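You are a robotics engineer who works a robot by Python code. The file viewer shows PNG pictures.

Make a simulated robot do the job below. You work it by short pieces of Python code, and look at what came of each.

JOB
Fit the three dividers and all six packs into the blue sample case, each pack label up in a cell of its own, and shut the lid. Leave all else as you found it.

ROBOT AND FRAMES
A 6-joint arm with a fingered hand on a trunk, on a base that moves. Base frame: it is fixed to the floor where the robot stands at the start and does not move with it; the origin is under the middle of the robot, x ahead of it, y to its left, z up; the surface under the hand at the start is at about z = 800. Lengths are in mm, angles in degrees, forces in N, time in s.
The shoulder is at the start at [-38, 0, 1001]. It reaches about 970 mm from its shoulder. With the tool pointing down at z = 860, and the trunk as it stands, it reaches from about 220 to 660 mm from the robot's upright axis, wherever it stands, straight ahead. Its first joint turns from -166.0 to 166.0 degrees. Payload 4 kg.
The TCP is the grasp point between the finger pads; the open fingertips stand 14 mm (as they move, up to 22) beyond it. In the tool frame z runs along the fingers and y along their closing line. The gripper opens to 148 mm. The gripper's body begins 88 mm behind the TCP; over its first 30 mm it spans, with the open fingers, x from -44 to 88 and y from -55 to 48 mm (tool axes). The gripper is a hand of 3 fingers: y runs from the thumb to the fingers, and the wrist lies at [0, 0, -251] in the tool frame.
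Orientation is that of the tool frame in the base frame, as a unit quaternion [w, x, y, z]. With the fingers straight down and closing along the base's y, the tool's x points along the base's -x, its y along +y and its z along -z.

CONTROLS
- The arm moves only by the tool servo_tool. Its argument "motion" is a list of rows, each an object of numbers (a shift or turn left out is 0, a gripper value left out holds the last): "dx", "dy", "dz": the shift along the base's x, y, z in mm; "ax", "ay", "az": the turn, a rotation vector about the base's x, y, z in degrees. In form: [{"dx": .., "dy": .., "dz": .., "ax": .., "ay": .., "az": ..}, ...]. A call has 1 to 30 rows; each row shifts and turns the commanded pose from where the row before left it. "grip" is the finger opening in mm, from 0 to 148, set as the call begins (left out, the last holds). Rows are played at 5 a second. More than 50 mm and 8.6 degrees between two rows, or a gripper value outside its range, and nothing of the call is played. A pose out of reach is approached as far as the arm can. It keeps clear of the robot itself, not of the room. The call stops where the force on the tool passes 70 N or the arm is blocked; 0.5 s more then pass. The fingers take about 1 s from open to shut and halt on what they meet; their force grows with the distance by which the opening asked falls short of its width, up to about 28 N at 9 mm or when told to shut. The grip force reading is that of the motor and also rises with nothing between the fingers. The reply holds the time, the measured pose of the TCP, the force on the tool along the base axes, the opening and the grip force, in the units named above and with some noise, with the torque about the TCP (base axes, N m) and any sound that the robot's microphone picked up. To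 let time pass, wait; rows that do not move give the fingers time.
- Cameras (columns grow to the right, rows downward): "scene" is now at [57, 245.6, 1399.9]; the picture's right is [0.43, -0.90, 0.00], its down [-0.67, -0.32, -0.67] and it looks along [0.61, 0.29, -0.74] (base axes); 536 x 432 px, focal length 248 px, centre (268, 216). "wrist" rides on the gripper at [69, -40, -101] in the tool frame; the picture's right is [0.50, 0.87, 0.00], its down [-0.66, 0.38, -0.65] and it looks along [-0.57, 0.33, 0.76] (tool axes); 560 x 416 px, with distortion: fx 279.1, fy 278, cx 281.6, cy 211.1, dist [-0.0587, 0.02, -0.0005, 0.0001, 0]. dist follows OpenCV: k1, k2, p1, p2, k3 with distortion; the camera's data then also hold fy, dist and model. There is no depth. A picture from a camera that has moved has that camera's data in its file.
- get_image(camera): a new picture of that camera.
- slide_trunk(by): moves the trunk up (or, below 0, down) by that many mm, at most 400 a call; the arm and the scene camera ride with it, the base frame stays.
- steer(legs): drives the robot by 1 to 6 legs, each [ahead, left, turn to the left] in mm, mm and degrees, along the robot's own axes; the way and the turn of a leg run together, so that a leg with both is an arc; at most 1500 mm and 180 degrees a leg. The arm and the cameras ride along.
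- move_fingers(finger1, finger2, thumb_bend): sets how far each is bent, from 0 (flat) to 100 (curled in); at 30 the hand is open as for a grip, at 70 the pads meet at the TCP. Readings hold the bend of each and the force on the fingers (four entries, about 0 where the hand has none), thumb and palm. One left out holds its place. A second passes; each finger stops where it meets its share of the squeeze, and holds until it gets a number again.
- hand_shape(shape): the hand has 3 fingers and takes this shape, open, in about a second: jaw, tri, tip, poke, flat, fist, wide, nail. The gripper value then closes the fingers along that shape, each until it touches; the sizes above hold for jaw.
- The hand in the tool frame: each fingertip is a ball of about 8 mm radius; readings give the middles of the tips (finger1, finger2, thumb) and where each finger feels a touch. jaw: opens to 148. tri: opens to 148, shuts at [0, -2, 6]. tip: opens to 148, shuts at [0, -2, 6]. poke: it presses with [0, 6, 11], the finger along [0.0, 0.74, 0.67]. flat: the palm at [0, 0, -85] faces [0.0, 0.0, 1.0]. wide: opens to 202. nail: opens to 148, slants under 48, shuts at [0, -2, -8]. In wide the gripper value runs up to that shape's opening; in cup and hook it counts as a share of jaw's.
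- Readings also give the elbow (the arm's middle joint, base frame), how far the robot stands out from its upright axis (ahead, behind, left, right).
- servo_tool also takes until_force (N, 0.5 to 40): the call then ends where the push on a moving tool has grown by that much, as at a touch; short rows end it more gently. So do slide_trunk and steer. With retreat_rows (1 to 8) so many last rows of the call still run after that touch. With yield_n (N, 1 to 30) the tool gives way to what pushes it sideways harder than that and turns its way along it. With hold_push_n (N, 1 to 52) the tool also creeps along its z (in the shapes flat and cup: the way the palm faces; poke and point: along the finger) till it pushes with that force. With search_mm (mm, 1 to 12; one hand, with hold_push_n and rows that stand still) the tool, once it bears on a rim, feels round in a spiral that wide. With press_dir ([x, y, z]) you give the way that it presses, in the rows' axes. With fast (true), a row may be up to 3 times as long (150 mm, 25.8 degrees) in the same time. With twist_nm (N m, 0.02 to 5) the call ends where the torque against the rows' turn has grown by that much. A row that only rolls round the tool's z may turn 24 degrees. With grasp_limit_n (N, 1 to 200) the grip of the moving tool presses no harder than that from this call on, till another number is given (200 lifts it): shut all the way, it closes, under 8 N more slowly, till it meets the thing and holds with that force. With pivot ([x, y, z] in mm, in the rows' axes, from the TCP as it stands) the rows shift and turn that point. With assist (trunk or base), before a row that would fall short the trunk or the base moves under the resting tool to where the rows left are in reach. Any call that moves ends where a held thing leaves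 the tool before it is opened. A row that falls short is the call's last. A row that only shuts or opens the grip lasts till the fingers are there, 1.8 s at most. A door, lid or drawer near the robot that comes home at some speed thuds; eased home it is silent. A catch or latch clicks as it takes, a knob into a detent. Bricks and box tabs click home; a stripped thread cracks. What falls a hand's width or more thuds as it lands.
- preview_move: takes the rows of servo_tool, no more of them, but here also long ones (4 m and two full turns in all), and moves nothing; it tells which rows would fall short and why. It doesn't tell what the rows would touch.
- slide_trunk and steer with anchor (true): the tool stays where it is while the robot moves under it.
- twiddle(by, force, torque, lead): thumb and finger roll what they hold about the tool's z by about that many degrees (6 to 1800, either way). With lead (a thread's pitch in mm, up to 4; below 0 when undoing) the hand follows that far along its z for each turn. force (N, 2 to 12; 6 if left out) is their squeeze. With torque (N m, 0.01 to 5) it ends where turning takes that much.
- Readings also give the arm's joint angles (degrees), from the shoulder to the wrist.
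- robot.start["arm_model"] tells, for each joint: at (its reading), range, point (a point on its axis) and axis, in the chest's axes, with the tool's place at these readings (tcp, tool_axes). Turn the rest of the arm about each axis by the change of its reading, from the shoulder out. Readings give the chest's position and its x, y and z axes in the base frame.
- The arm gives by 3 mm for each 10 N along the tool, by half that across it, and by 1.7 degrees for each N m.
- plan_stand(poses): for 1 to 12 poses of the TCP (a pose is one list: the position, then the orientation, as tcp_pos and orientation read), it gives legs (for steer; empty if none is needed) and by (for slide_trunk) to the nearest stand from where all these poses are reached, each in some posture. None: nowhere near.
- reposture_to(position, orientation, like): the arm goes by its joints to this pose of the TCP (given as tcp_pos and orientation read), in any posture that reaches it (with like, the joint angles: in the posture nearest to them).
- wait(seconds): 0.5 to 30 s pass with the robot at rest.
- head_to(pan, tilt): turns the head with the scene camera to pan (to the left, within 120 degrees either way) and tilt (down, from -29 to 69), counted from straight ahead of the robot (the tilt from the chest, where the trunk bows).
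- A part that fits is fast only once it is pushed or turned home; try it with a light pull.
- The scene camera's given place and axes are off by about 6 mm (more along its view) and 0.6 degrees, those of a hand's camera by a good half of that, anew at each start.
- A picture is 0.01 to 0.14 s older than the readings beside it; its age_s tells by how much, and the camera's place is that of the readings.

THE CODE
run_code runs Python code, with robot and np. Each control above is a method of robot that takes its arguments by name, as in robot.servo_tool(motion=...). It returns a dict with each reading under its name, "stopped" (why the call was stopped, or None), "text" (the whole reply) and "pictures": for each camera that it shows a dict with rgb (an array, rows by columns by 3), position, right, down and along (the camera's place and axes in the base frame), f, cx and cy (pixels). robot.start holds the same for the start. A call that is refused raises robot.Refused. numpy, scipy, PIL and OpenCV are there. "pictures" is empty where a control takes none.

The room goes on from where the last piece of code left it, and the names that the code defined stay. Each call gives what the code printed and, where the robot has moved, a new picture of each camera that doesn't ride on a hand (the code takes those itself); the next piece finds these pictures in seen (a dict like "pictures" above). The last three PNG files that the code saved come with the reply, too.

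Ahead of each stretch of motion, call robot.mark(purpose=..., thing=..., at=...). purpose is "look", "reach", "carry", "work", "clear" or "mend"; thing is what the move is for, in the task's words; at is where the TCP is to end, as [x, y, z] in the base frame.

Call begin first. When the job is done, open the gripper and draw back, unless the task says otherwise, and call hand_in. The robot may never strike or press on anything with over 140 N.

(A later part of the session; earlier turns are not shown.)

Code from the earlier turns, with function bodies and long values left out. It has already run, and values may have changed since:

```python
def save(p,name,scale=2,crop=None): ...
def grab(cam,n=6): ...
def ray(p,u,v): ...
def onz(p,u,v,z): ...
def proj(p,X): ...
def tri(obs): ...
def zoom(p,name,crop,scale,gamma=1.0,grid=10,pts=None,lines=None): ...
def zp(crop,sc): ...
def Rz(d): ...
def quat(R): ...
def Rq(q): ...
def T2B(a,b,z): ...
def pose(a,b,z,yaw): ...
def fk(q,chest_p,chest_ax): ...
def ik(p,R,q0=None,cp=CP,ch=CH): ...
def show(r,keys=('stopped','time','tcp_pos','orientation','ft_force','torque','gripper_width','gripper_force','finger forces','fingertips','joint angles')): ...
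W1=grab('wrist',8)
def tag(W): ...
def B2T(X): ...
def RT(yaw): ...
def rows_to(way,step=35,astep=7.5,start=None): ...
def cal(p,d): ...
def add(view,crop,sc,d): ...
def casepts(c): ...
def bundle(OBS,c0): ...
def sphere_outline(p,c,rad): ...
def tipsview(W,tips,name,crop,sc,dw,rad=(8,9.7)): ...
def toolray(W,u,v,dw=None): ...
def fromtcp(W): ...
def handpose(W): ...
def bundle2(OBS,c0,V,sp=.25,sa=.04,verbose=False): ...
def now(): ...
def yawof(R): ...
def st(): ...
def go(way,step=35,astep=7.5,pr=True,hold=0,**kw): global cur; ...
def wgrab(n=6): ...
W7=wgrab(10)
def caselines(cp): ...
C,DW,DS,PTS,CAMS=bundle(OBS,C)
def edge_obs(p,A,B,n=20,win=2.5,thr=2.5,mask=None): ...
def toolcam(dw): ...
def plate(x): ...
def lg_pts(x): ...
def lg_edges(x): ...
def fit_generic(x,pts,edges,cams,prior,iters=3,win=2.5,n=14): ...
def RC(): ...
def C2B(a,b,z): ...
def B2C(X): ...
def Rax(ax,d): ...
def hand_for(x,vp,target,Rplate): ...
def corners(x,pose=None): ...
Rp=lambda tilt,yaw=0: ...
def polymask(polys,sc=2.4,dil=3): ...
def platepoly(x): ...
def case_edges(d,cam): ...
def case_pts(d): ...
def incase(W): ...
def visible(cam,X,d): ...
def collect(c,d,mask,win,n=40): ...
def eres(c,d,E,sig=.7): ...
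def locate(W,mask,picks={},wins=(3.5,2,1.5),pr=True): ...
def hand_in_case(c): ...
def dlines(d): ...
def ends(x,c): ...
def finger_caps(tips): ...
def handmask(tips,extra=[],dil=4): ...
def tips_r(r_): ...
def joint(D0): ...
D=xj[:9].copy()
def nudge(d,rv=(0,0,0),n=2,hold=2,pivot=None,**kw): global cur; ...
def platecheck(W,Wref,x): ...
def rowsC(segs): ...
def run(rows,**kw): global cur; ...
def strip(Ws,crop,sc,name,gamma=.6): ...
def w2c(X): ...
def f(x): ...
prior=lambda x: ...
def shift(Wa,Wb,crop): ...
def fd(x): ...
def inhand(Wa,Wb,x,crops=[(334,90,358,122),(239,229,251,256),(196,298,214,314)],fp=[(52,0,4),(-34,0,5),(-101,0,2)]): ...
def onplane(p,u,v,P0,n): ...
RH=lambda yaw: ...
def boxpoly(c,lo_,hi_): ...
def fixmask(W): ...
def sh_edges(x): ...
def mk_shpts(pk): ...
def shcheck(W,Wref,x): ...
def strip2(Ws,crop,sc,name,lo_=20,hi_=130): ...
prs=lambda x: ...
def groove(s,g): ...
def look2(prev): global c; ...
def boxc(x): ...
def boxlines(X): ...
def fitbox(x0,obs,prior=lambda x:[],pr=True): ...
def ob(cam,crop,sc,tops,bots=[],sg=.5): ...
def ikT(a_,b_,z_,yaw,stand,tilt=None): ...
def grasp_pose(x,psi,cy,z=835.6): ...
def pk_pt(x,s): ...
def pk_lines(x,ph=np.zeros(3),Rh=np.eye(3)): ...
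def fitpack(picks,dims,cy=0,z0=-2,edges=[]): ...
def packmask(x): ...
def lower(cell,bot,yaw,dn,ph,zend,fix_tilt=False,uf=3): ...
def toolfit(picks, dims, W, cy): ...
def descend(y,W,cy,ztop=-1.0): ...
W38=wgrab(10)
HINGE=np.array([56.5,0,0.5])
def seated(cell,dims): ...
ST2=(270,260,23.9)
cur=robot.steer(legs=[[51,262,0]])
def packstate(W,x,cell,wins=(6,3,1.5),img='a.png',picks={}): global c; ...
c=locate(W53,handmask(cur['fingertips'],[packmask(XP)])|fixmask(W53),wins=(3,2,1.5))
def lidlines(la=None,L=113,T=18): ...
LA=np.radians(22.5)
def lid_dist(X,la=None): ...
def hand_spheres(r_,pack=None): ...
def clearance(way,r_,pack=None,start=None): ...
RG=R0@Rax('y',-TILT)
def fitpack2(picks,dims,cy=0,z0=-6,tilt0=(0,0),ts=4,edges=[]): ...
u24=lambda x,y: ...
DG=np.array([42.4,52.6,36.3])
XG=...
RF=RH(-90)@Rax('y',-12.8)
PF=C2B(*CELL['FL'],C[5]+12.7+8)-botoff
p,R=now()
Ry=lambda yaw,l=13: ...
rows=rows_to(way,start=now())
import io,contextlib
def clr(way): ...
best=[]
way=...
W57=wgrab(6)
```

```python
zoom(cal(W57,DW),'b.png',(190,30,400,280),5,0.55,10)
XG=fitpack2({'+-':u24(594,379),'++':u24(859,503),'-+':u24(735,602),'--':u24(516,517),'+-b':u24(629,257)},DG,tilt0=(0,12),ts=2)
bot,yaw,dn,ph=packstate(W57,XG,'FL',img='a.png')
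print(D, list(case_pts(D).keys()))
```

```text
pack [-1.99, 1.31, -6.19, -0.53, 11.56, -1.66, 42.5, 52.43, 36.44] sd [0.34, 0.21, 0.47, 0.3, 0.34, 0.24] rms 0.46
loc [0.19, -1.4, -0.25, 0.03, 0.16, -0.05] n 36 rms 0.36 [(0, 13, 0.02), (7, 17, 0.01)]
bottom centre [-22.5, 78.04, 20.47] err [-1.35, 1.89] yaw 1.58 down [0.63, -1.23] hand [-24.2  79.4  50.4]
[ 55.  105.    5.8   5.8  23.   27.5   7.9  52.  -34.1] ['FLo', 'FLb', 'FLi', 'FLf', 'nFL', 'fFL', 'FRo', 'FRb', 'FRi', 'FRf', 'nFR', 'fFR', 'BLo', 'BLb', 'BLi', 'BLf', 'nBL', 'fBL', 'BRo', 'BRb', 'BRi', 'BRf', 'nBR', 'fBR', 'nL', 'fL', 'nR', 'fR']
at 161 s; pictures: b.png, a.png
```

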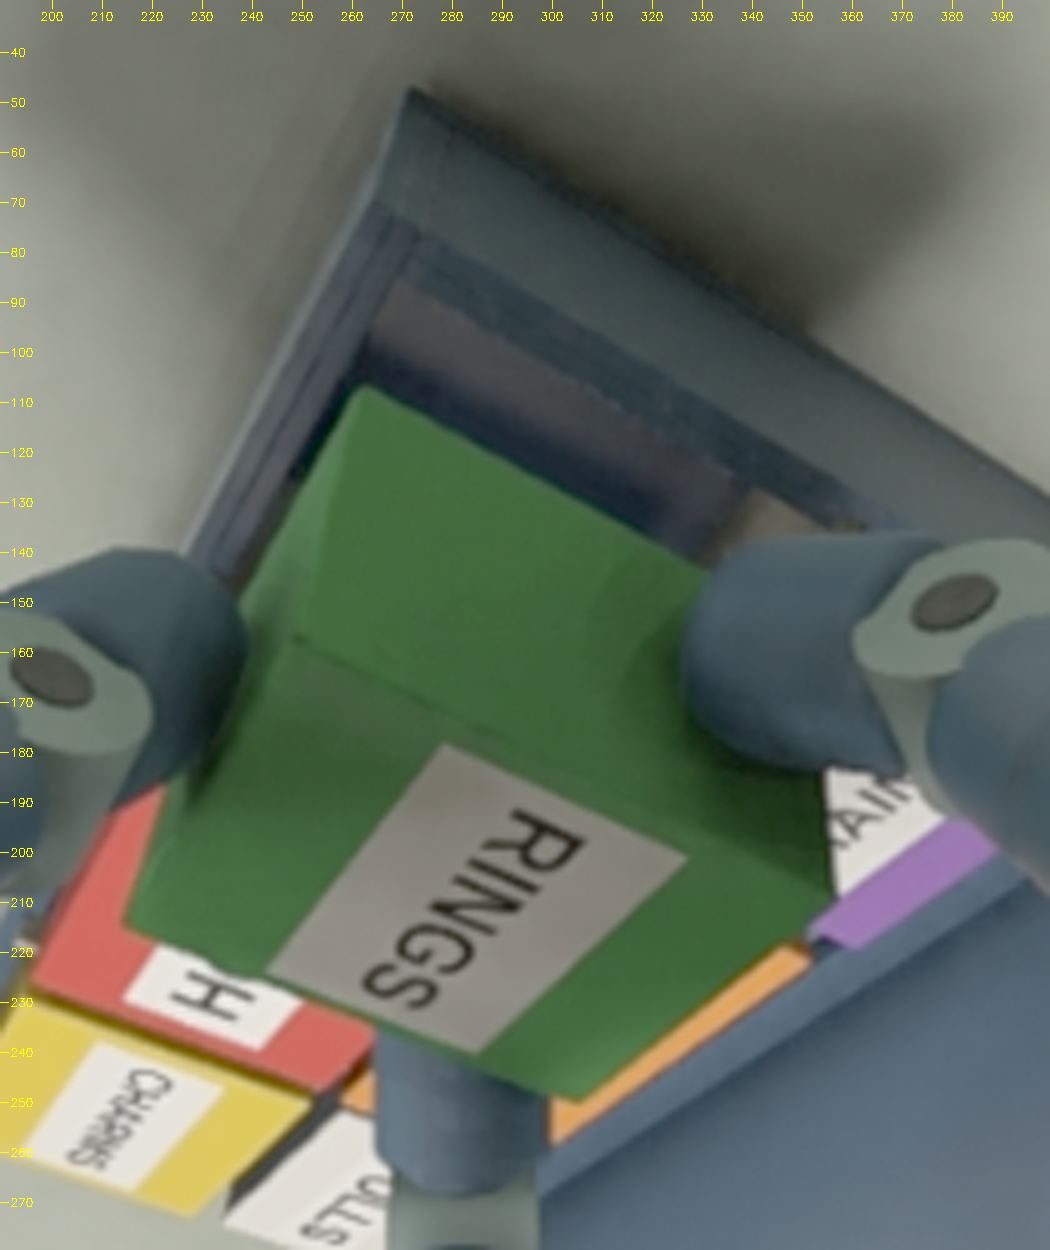

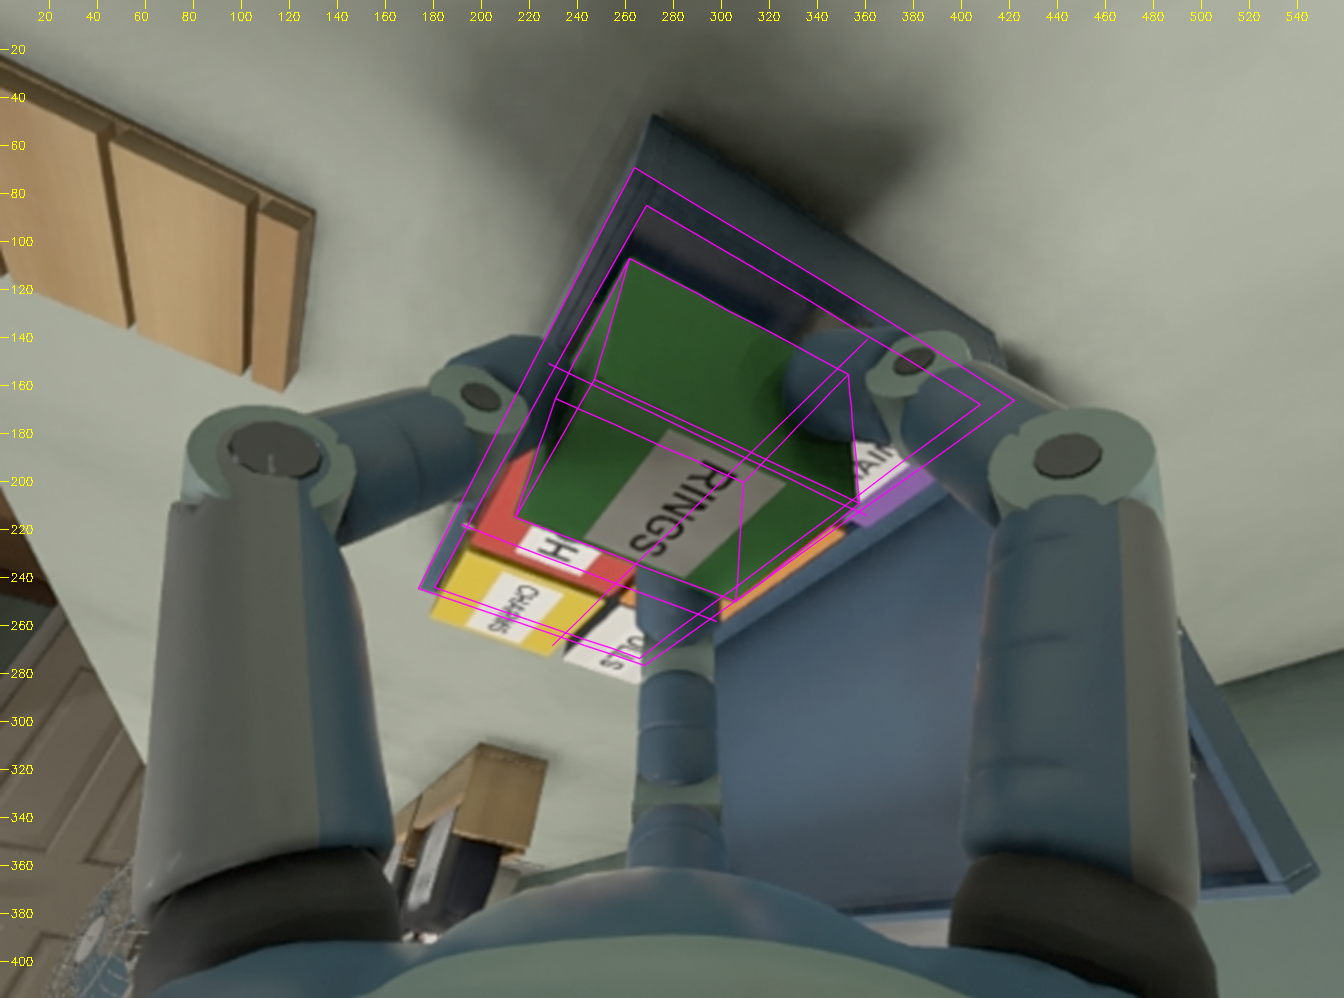

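```python
def zc(p,name,crop,scale,lo,hi,lines=None,pts=None):
    q=dict(p);q['rgb']=np.clip((p['rgb'].astype(float)-lo)/(hi-lo)*255,0,255).astype(np.uint8)
    zoom(q,name,crop,scale,0.8,10,lines=lines,pts=pts)
W57=wgrab(12)
PP=case_pts(D)
bot,yaw,dn,ph=packstate(W57,XG,'FL',img=None)
print({k:np.round(proj(c,PP[k])[0],1).tolist() for k in('FLo','FLb','FLi','FRo','BLb','nL')})
zc(c,'a.png',(215,35,385,165),8,10,100)
zc(c,'b.png',(215,35,385,165),8,10,100,lines=dlines(D))
```

```text
loc [0.19, -1.41, -0.25, 0.03, 0.16, -0.05] n 36 rms 0.36 [(0, 13, 0.03), (7, 17, 0.01)]
bottom centre [-22.5, 78.04, 20.47] err [-1.35, 1.89] yaw 1.58 down [0.63, -1.23] hand [-24.2  79.4  50.4]
{'FLo': [263.7, 69.2], 'FLb': [271.2, 46.5], 'FLi': [268.7, 85.0], 'FRo': [173.8, 244.8], 'BLb': [413.7, 138.7], 'nL': [358.6, 135.2]}
at 161 s; pictures: a.png, b.png
```

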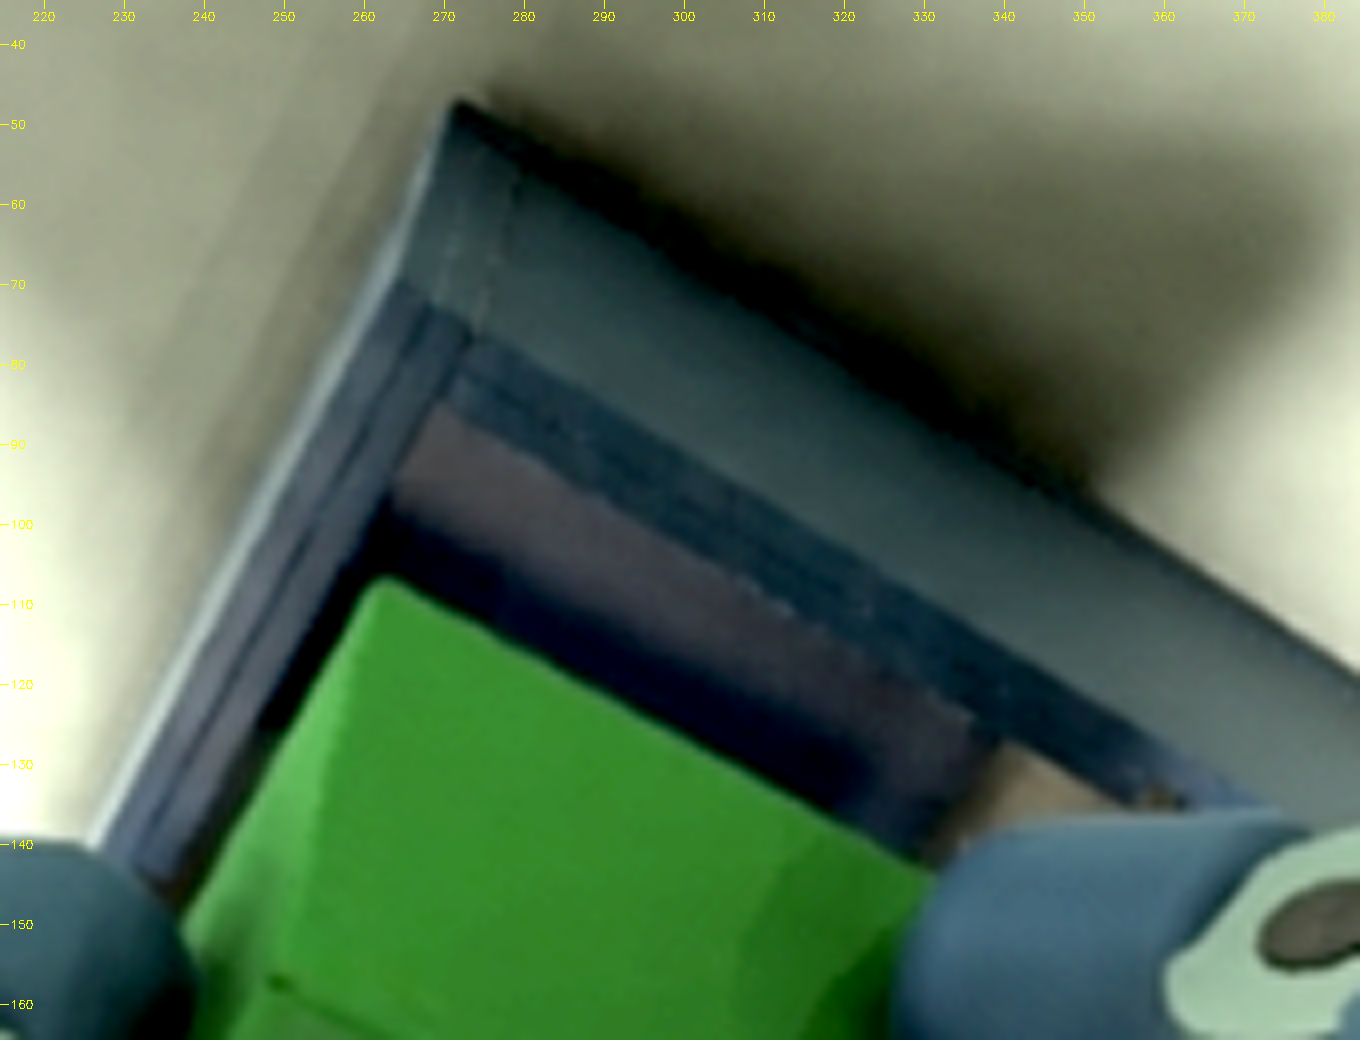

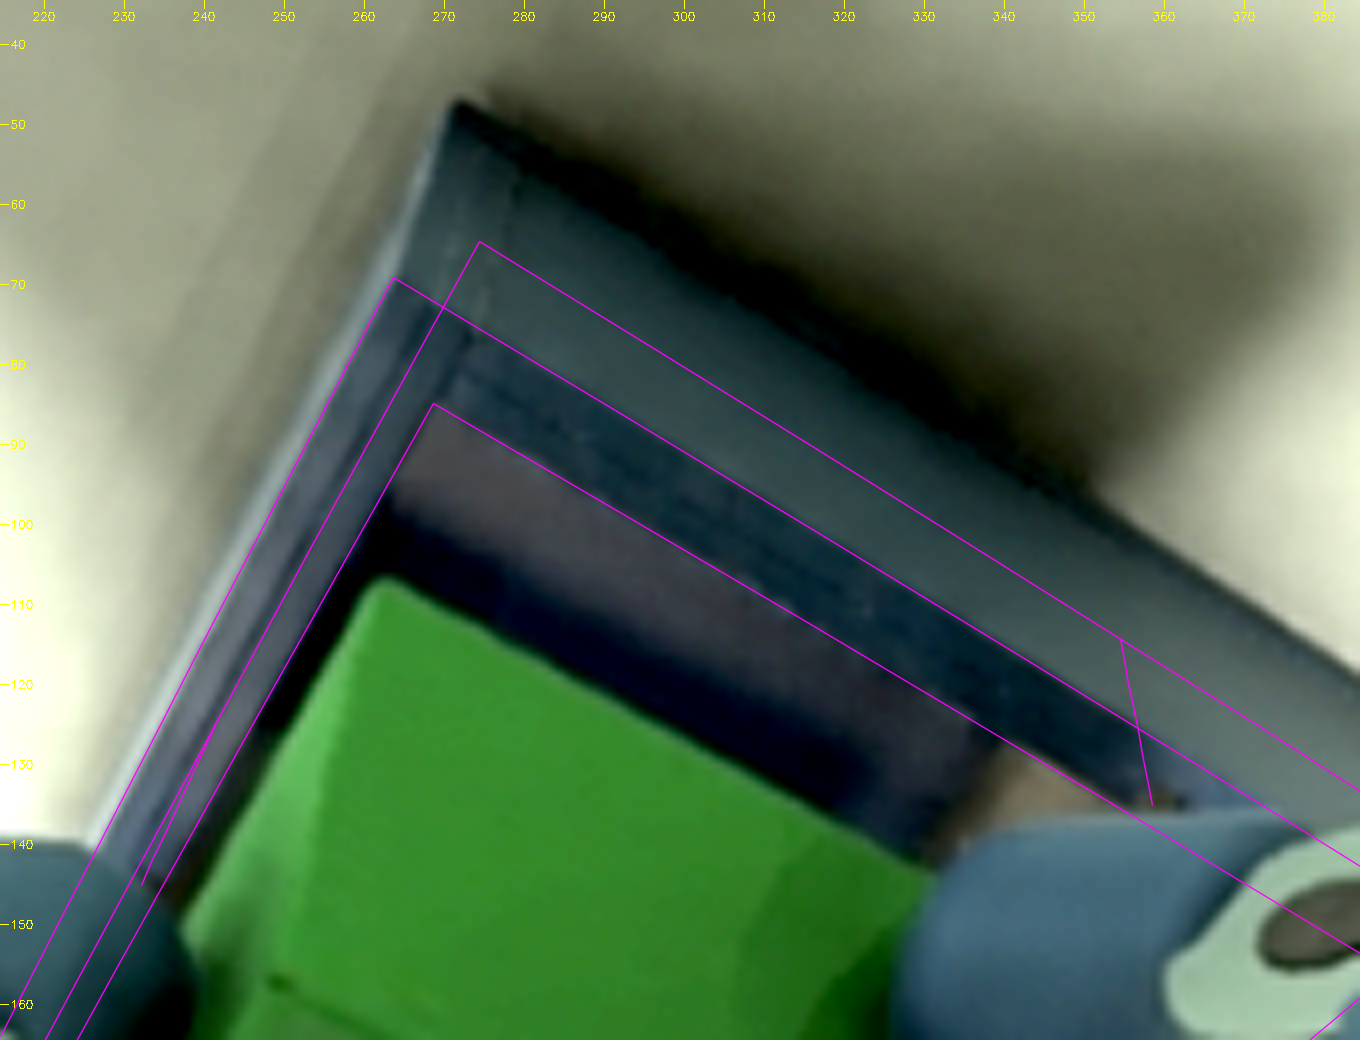

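```python
bot,yaw,dn,ph=packstate(W57,XG,'FL',img=None,picks={'FLo':np.array([264.4,69.6]),'FLb':np.array([271.6,46.8]),'FLi':np.array([269.6,84.8])})
lower('FL',bot,yaw,dn,ph,24.0,fix_tilt=True,uf=3)
W58=wgrab(6)
bot,yaw,dn,ph=packstate(W58,XG,'FL',img='a.png')
print(cur['fingertips'])
```

```text
loc [0.07, -1.04, -0.86, 0.08, 0.18, -0.12] n 41 rms 0.54 [(0, 12, 0.24), (7, 17, 0.0)]
bottom centre [-22.7, 78.33, 21.06] err [-1.55, 2.18] yaw 1.63 down [0.58, -1.2] hand [-24.4  79.7  51. ]
t 162.2 stop stopped in row 5: the force on the tool changed by as much as was asked; the commanded pose now lies on the row's line, as far along as the tool got T [612.67, 155.72, 862.93] yaw -93.55 z [-1.05, -11.73] F [ 0.7 -0.1 -1.4] Tq [-0.01, 0.03, -0.04] w 49.9 11.4 [9.7, 9.9, 0.1, 0.1, 8.8, 0.0] j [8.0, 5.0, 0.0, 123.9, -16.0, 40.1, 6.8]
{'touch': [[22.4, 15.5, 5.8], [-21.1, 15.8, 3.8], [0.2, -25.8, 4.9]], 'stopped in row 5': "the force on the tool changed by as much as was asked; the commanded pose now lies on the row's line, as far along as the tool got"}
loc [0.22, -0.78, -0.23, 0.03, 0.18, -0.06] n 36 rms 0.28 [(0, 13, -0.01), (7, 17, -0.02)]
bottom centre [-21.11, 75.27, 5.46] err [0.04, -0.88] yaw 0.32 down [0.06, -0.21] hand [-22.5  76.1  35.4]
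[[28.3, 16.0, 4.7], [-27.7, 15.7, 5.9], [-0.3, -31.1, 5.1]]
at 162 s; pictures: scene, a.png
```

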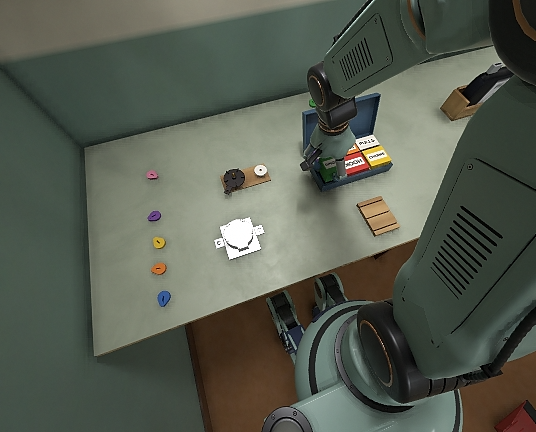

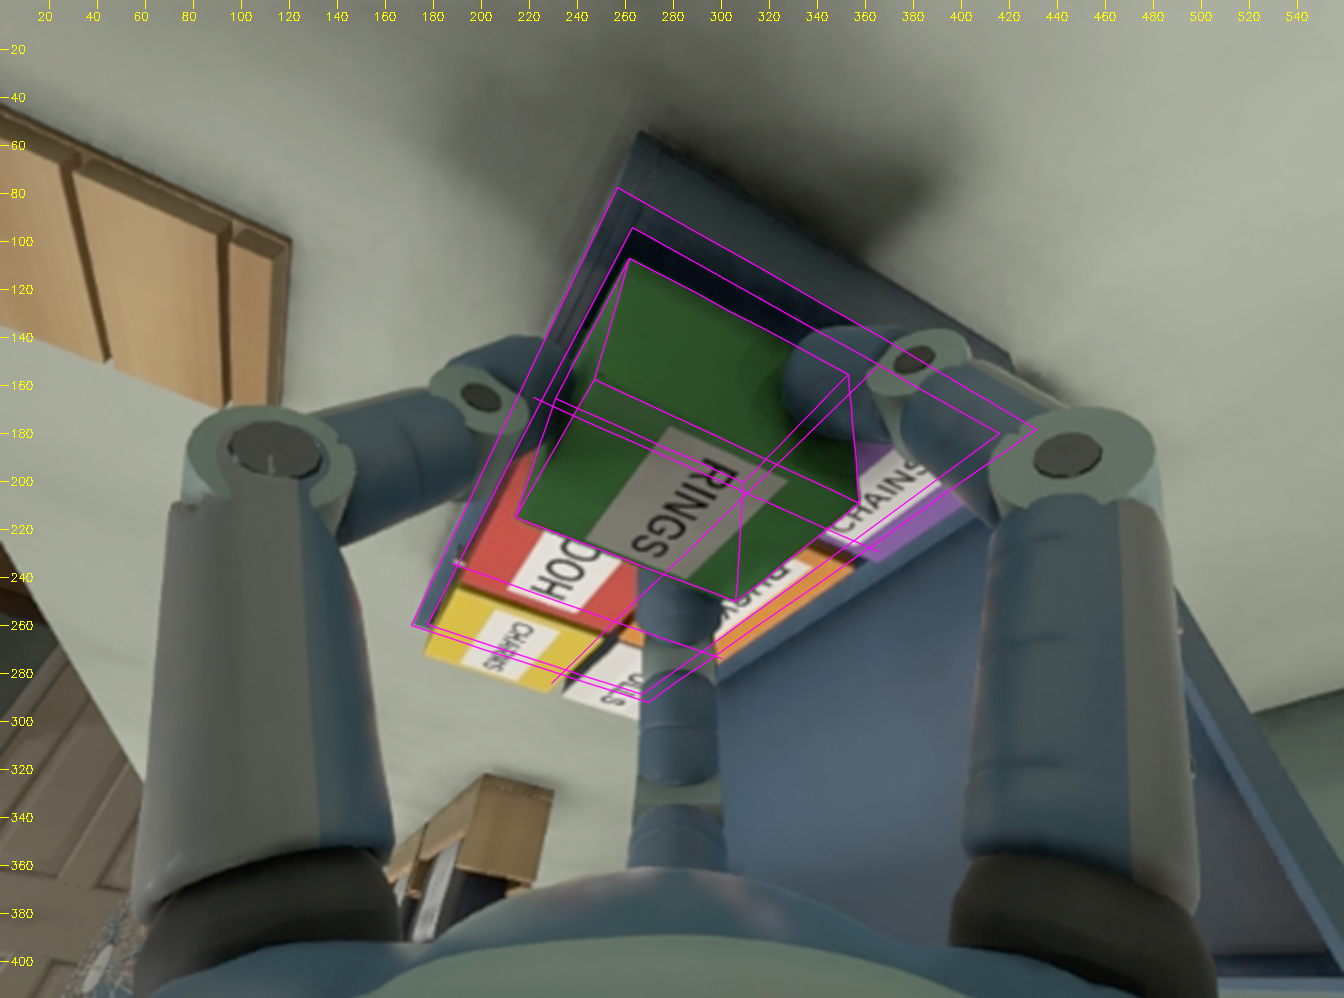

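```python
W58=wgrab(12)
zc(cal(W57,DW),'a.png',(200,90,380,270),6,10,170)
zc(cal(W58,DW),'b.png',(200,90,380,270),6,10,170)
Fs=[];Ts=[]
for i in range(30):
    r=robot.get_image(camera='wrist')
    if 'ft_force' in r: Fs.append(r['ft_force']);Ts.append(r['torque'])
if Fs: print(np.mean(Fs,0)@RC(),np.mean(Ts,0)@RC(),np.std(Fs,0),len(set(map(tuple,Fs))))
print(r['text'][:400])
```

```text
taken
at 162 s; pictures: a.png, b.png
```

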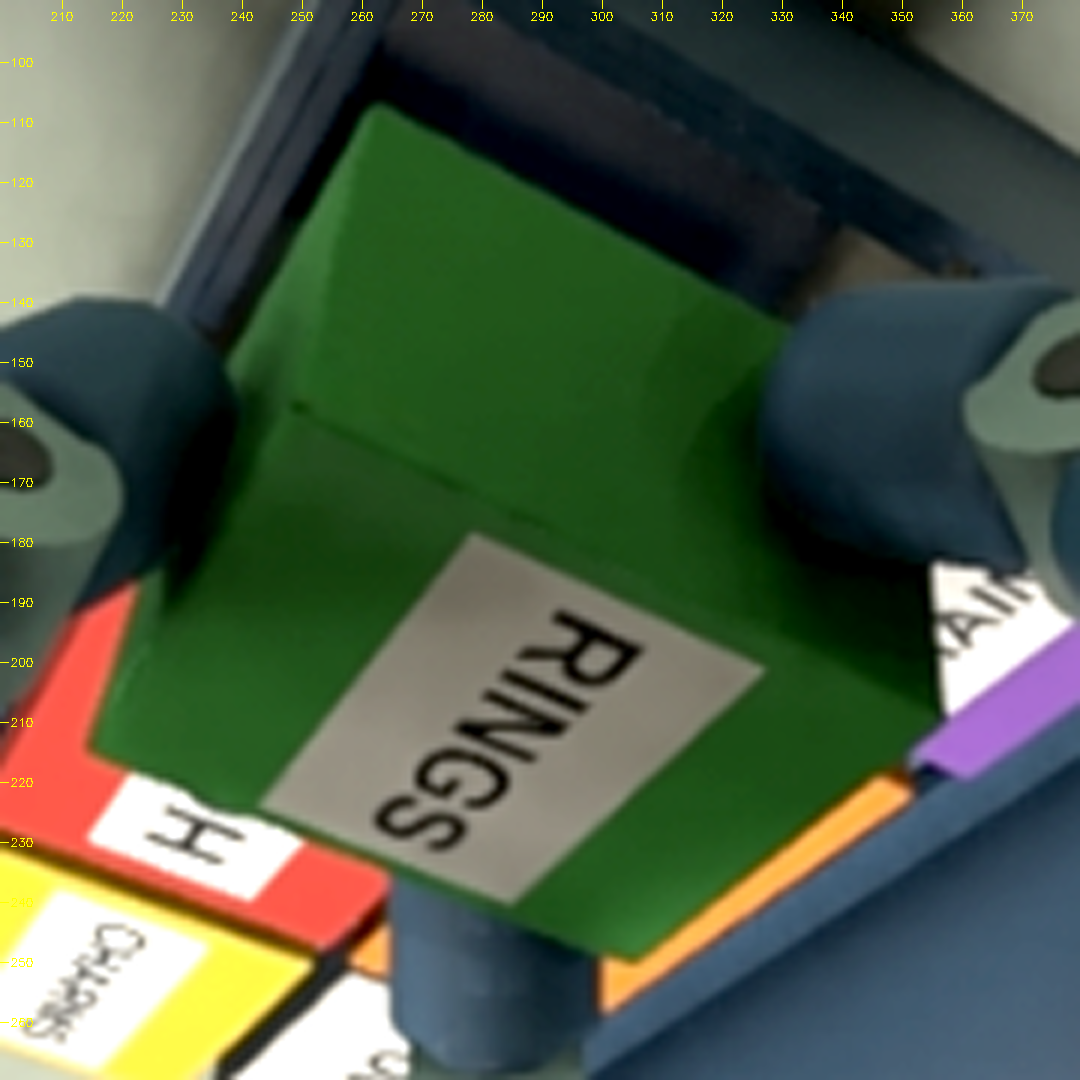

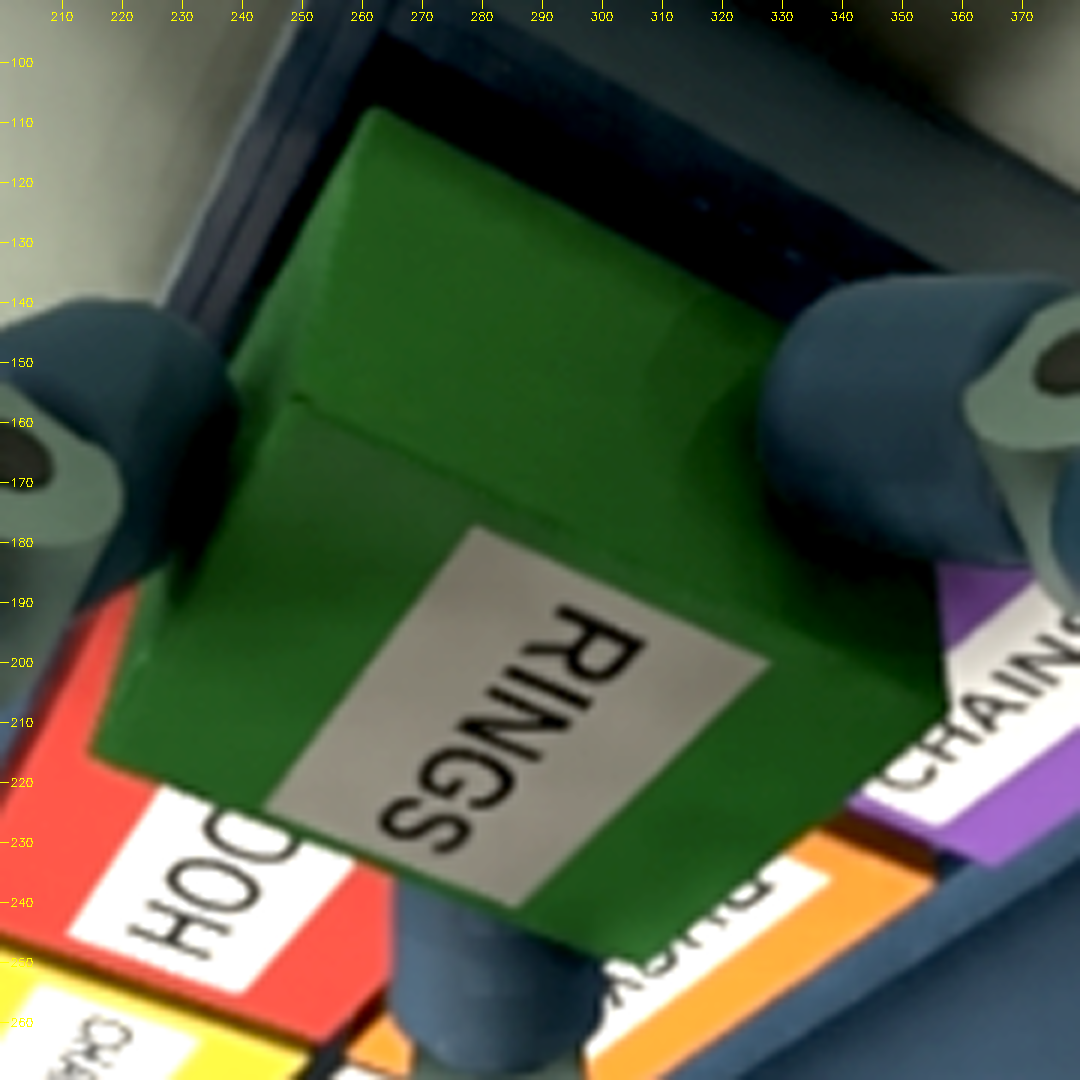

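```python
u6=lambda x,y:np.array([200+(x+.5)/6-.5,90+(y+.5)/6-.5])
XGa=fitpack2({'+-':u6(292,404),'++':u6(946,714),'-+':u6(638,965),'--':u6(85,750),'+-b':u6(373,98)},DG,tilt0=(0,12),ts=2)
XG=fitpack2({'+-':u6(293,397),'++':u6(951,708),'-+':u6(645,968),'--':u6(86,752),'+-b':u6(371,102)},DG,tilt0=(0,11),ts=2)
bot,yaw,dn,ph=packstate(W58,XG,'FL',img=None)
```

```text
pack [-1.68, 1.16, -6.23, 0.01, 11.02, -0.99, 42.36, 52.46, 36.55] sd [0.34, 0.21, 0.47, 0.3, 0.34, 0.24] rms 0.65
pack [-1.31, 1.26, -6.35, -0.24, 9.92, -1.34, 42.27, 52.6, 36.46] sd [0.34, 0.21, 0.47, 0.3, 0.34, 0.24] rms 0.61
loc [0.21, -0.79, -0.23, 0.03, 0.18, -0.05] n 36 rms 0.28 [(0, 13, -0.0), (7, 17, -0.02)]
bottom centre [-21.32, 74.92, 5.47] err [-0.17, -1.23] yaw -0.02 down [-0.21, -1.85] hand [-22.5  76.1  35.4]
at 162 s; pictures: none, as the robot has not moved
```

```python
run(rowsC([([0.1,1.7,1.6],[1.1,0,0],1),([0,0,0],[0,0,0],1),([0,0,-5],[0,0,0],2),([0,0,-7.6],[0,0,0],2),([0,0,0],[0,0,0],1)]),until_force=3,pivot=(RC()@(bot-ph)).tolist())
W59=wgrab(6)
bot,yaw,dn,ph=packstate(W59,XG,'FL',img='a.png')
```

```text
t 164.3 stop stopped in row 7: the force on the tool changed by as much as was asked; the commanded pose now lies on the row's line, as far along as the tool got T [613.41, 156.37, 852.91] yaw -93.56 z [-1.05, -10.65] F [-0.5 -0.4  0.5] Tq [-0.0, -0.01, -0.02] w 49.5 12.0 [9.8, 10.9, 0.1, 0.0, 8.6, 0.1] j [8.5, 6.3, 0.0, 124.1, -14.6, 38.6, 5.5]
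{'touch': [[23.1, 16.3, 5.9], [-21.9, 15.2, 5.0], [-0.3, -24.3, 5.0]], 'stopped in row 7': "the force on the tool changed by as much as was asked; the commanded pose now lies on the row's line, as far along as the tool got"}
loc [0.35, -1.7, -0.16, 0.04, 0.03, 0.01] n 28 rms 0.50 [(0, 5, -0.02), (7, 17, -0.05)]
bottom centre [-21.16, 76.51, -5.29] err [-0.01, 0.36] yaw -0.19 down [-0.29, -0.78] hand [-22.3  77.1  24.7]
at 164 s; pictures: scene, a.png
```

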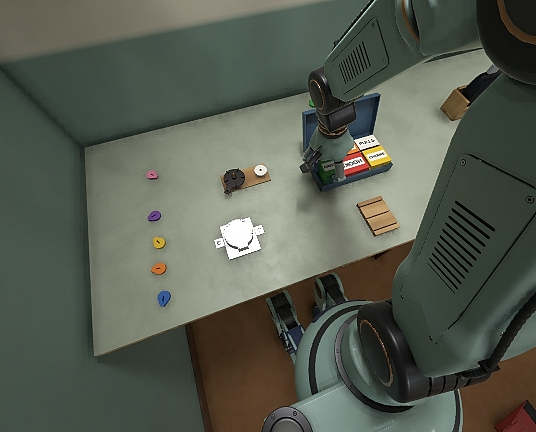

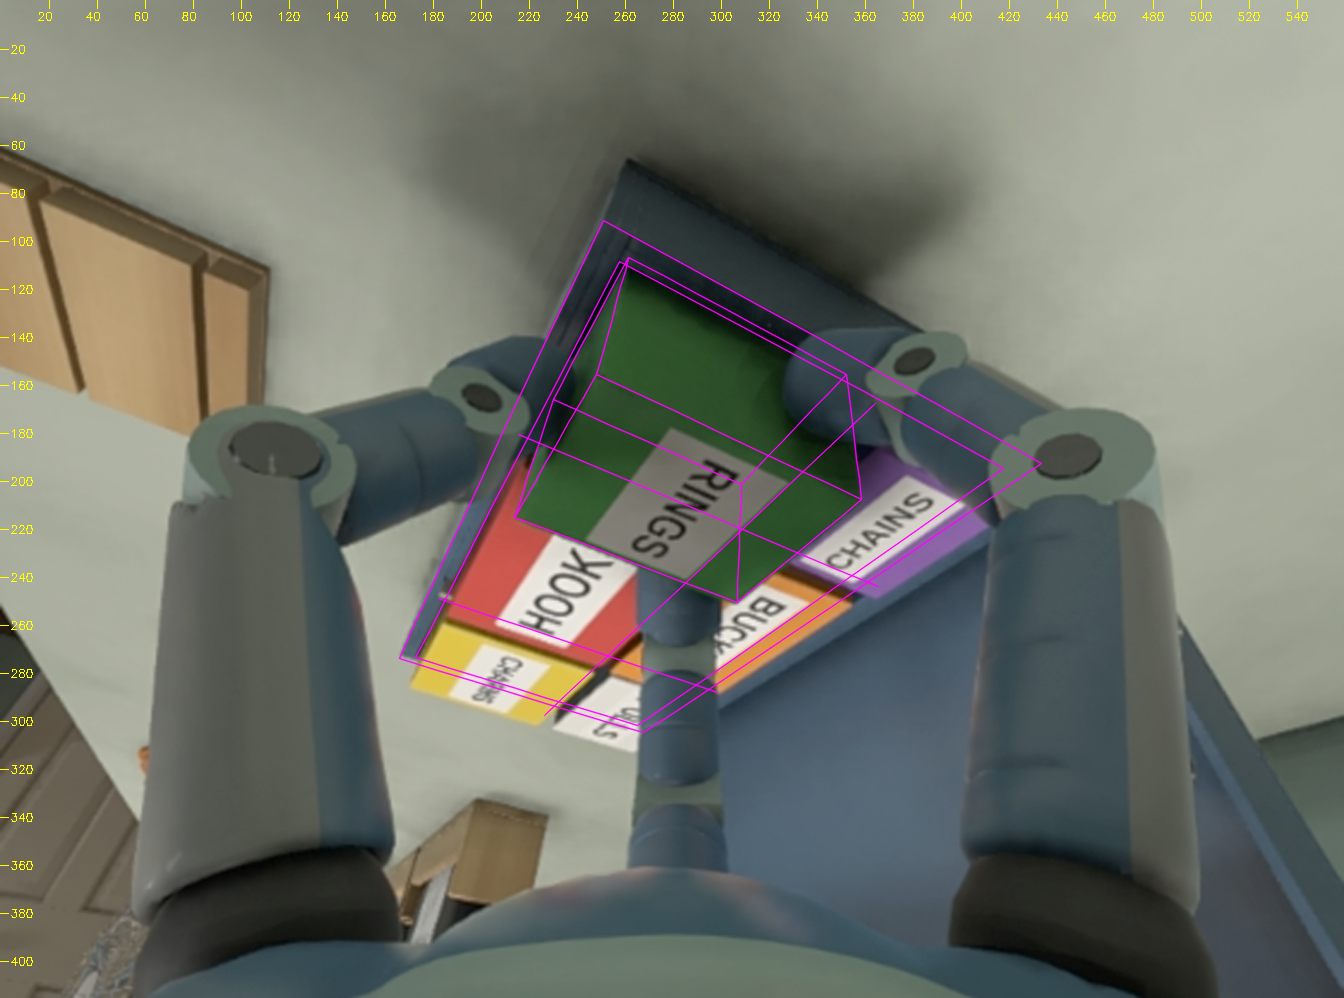

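```python
robot.mark(purpose='clear',thing='green pack',at=(now()[0]+[0,0,3]).tolist())
run([{'dz':1.0},{'dz':1.0},{'dz':1.0}],grip=62)
W60=wgrab(6)
m=handmask(cur['fingertips'],[],dil=3)|fixmask(W60)
c=locate(W60,m,wins=(4,2,1.5))
zoom(c,'a.png',(0,0,560,416),2.4,0.7,20,lines=seated('FL',(52.6,42.4)))
S60=grab('scene',8)
zoom(cal(S60,DS),'b.png',(285,80,415,210),8,0.8,10)
print(cur['text'][-300:])
```

```text
t 165.3 stop None T [612.34, 156.7, 853.93] yaw -93.51 z [-1.08, -10.49] F [-1.2  0.9  0.1] Tq [-0.01, 0.02, -0.01] w 62.9 0.1 [0.1, 0.1, 0.0, 0.0, 0.0, 0.0] j [8.5, 6.0, 0.0, 124.0, -14.4, 39.0, 5.2]
loc [0.8, -0.21, -0.04, 0.01, 0.14, -0.03] n 34 rms 0.26 [(0, 13, 0.01), (7, 15, -0.02)]
160.0, -170.0]
trunk travel left (down, up): [-150.0, 167.0]
robot x, y, heading: [131.9, 353.6, 24.0]
stands out: [401.0, 316.0, 348.0, 260.0]
chest position: [70.4, 326.1, 1006.3]
chest axes: [[0.8968, 0.3966, -0.196], [-0.4045, 0.9146, 0.0], [0.1793, 0.0793, 0.9806]]
head pan, tilt: [-19.9, 64.0]
at 165 s; pictures: scene, a.png, b.png
```

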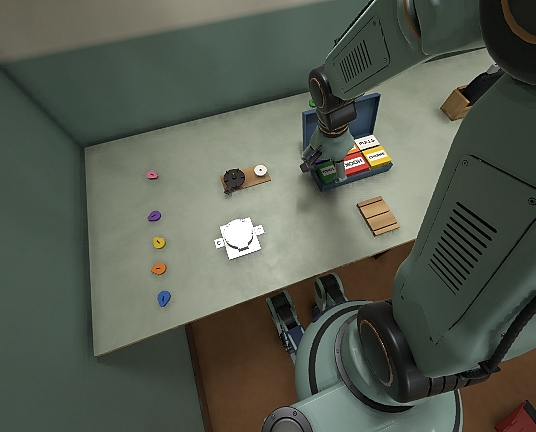

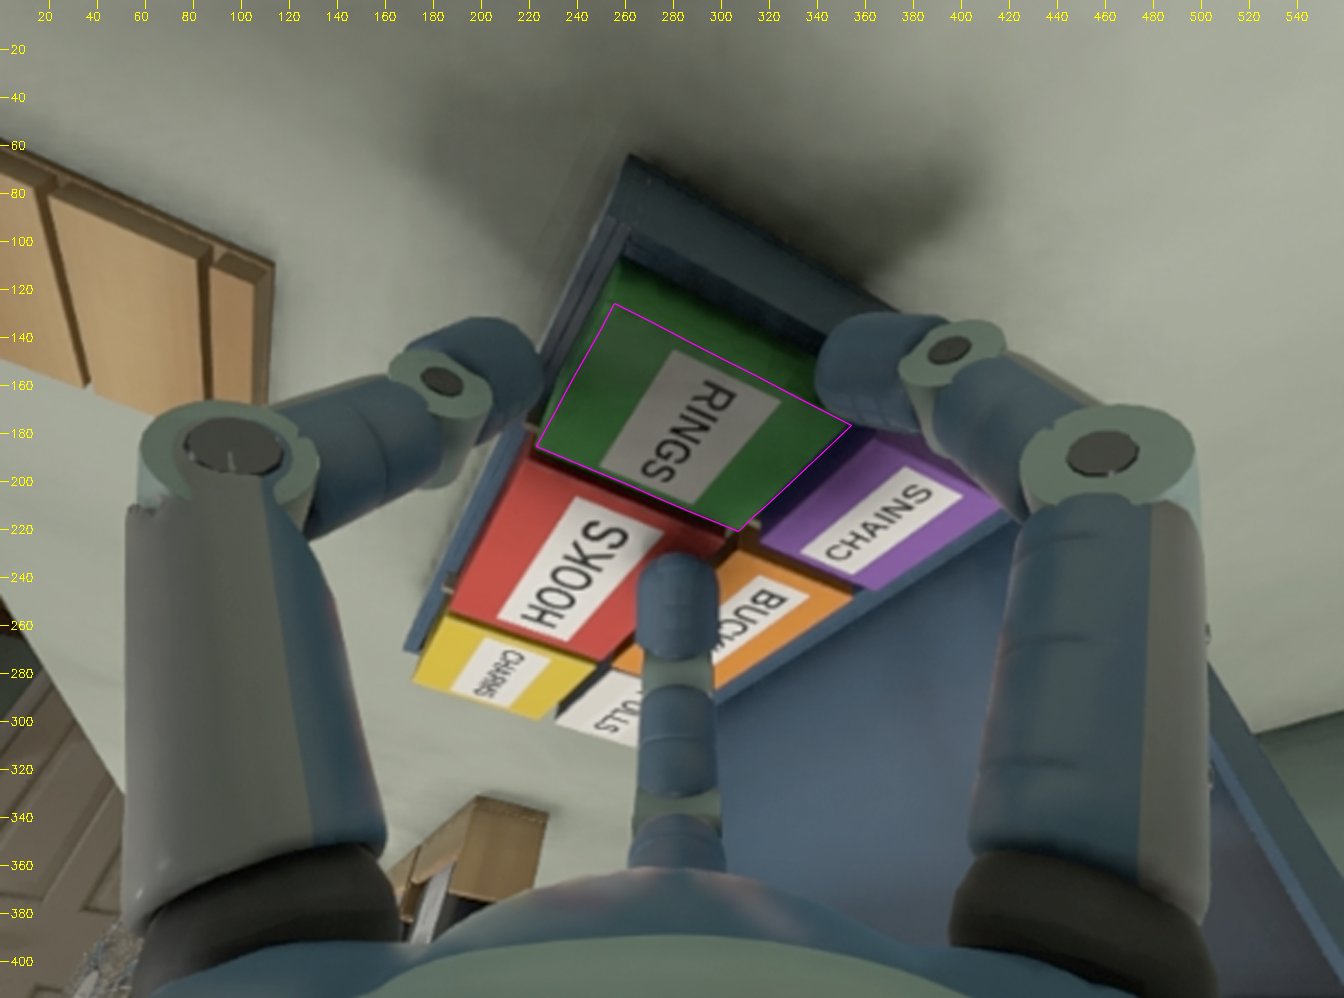

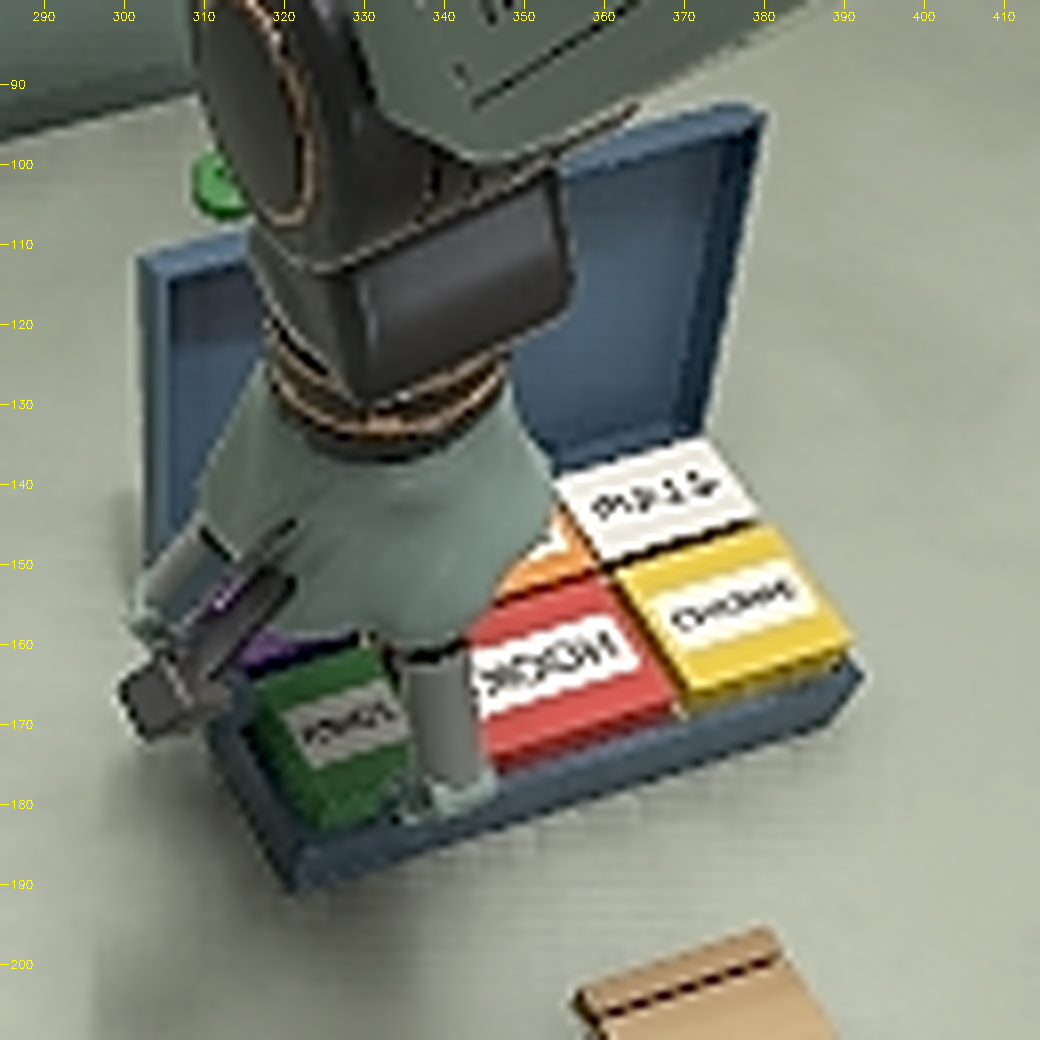

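```python
print(ST2)
def L2C(u_,b_,n_,la=None):
    la=LA if la is None else la
    return HINGE+np.array([np.sin(la),0,np.cos(la)])*u_+np.array([0,b_,0])+np.array([np.cos(la),0,-np.sin(la)])*n_
names=[k for k in globals() if (k[0] in 'WS') and k[1:].isdigit() and isinstance(globals()[k],dict)]
for k in names:
    P=globals()[k]
    try:
        cc=incase(P) if k[0]=='W' else None
        if cc is None: continue
        X=L2C(120,0,9);d=X-cc['position']
        if d@cc['along']>0:
            q=proj(cc,X)[0]
            if 0<q[0]<560 and 0<q[1]<416 and d@cc['along']/np.linalg.norm(d)>.6: print(k,np.round(q),round(np.linalg.norm(d)),np.round(cc['position']))
    except Exception as e: print(k,e)
print([k for k in names if k[0]=='S'])
```

```text
(270, 260, 23.9)
W0 [332. 347.] 451 [-288. -123.  280.]
W1 [133. 224.] 272 [-97.  26. 281.]
W6 [155. 413.] 258 [-139.  -40.  159.]
W7 [492. 395.] 163 [-32.  71. 142.]
W27 [ 66. 413.] 210 [-96.  11. 144.]
W34 [325. 409.] 200 [ -43. -119.  152.]
W38 [415. 367.] 145 [ -1.  80. 152.]
W51 [344. 401.] 202 [-21. 145. 156.]
W54 [211. 379.] 177 [287.  -4. 122.]
W57 [382. 387.] 246 [-65. 170. 136.]
['S0', 'S1', 'S2', 'S3', 'S4', 'S5', 'S6', 'S7', 'S8', 'S9', 'S10', 'S60']
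at 165 s; pictures: none, as the robot has not moved
```

```python
def tablines(la=None,u0=113,u1=128,n0=7.5,n1=10.5,w=20):
    return boxlines(np.array([L2C(u_,b_,n_,la) for n_ in(n0,n1) for u_,b_ in((u0,w),(u1,w),(u1,-w),(u0,-w))]))
for nm,P,crop,sc in(('a.png',W38,(290,266,560,416),5),('b.png',W7,(360,266,560,416),6),('c.png',W1,(70,160,210,290),8)):
    zoom(incase(P),nm,crop,sc,0.7,10,lines=lidlines()+tablines())
```

```text
at 165 s; pictures: a.png, b.png, c.png
```

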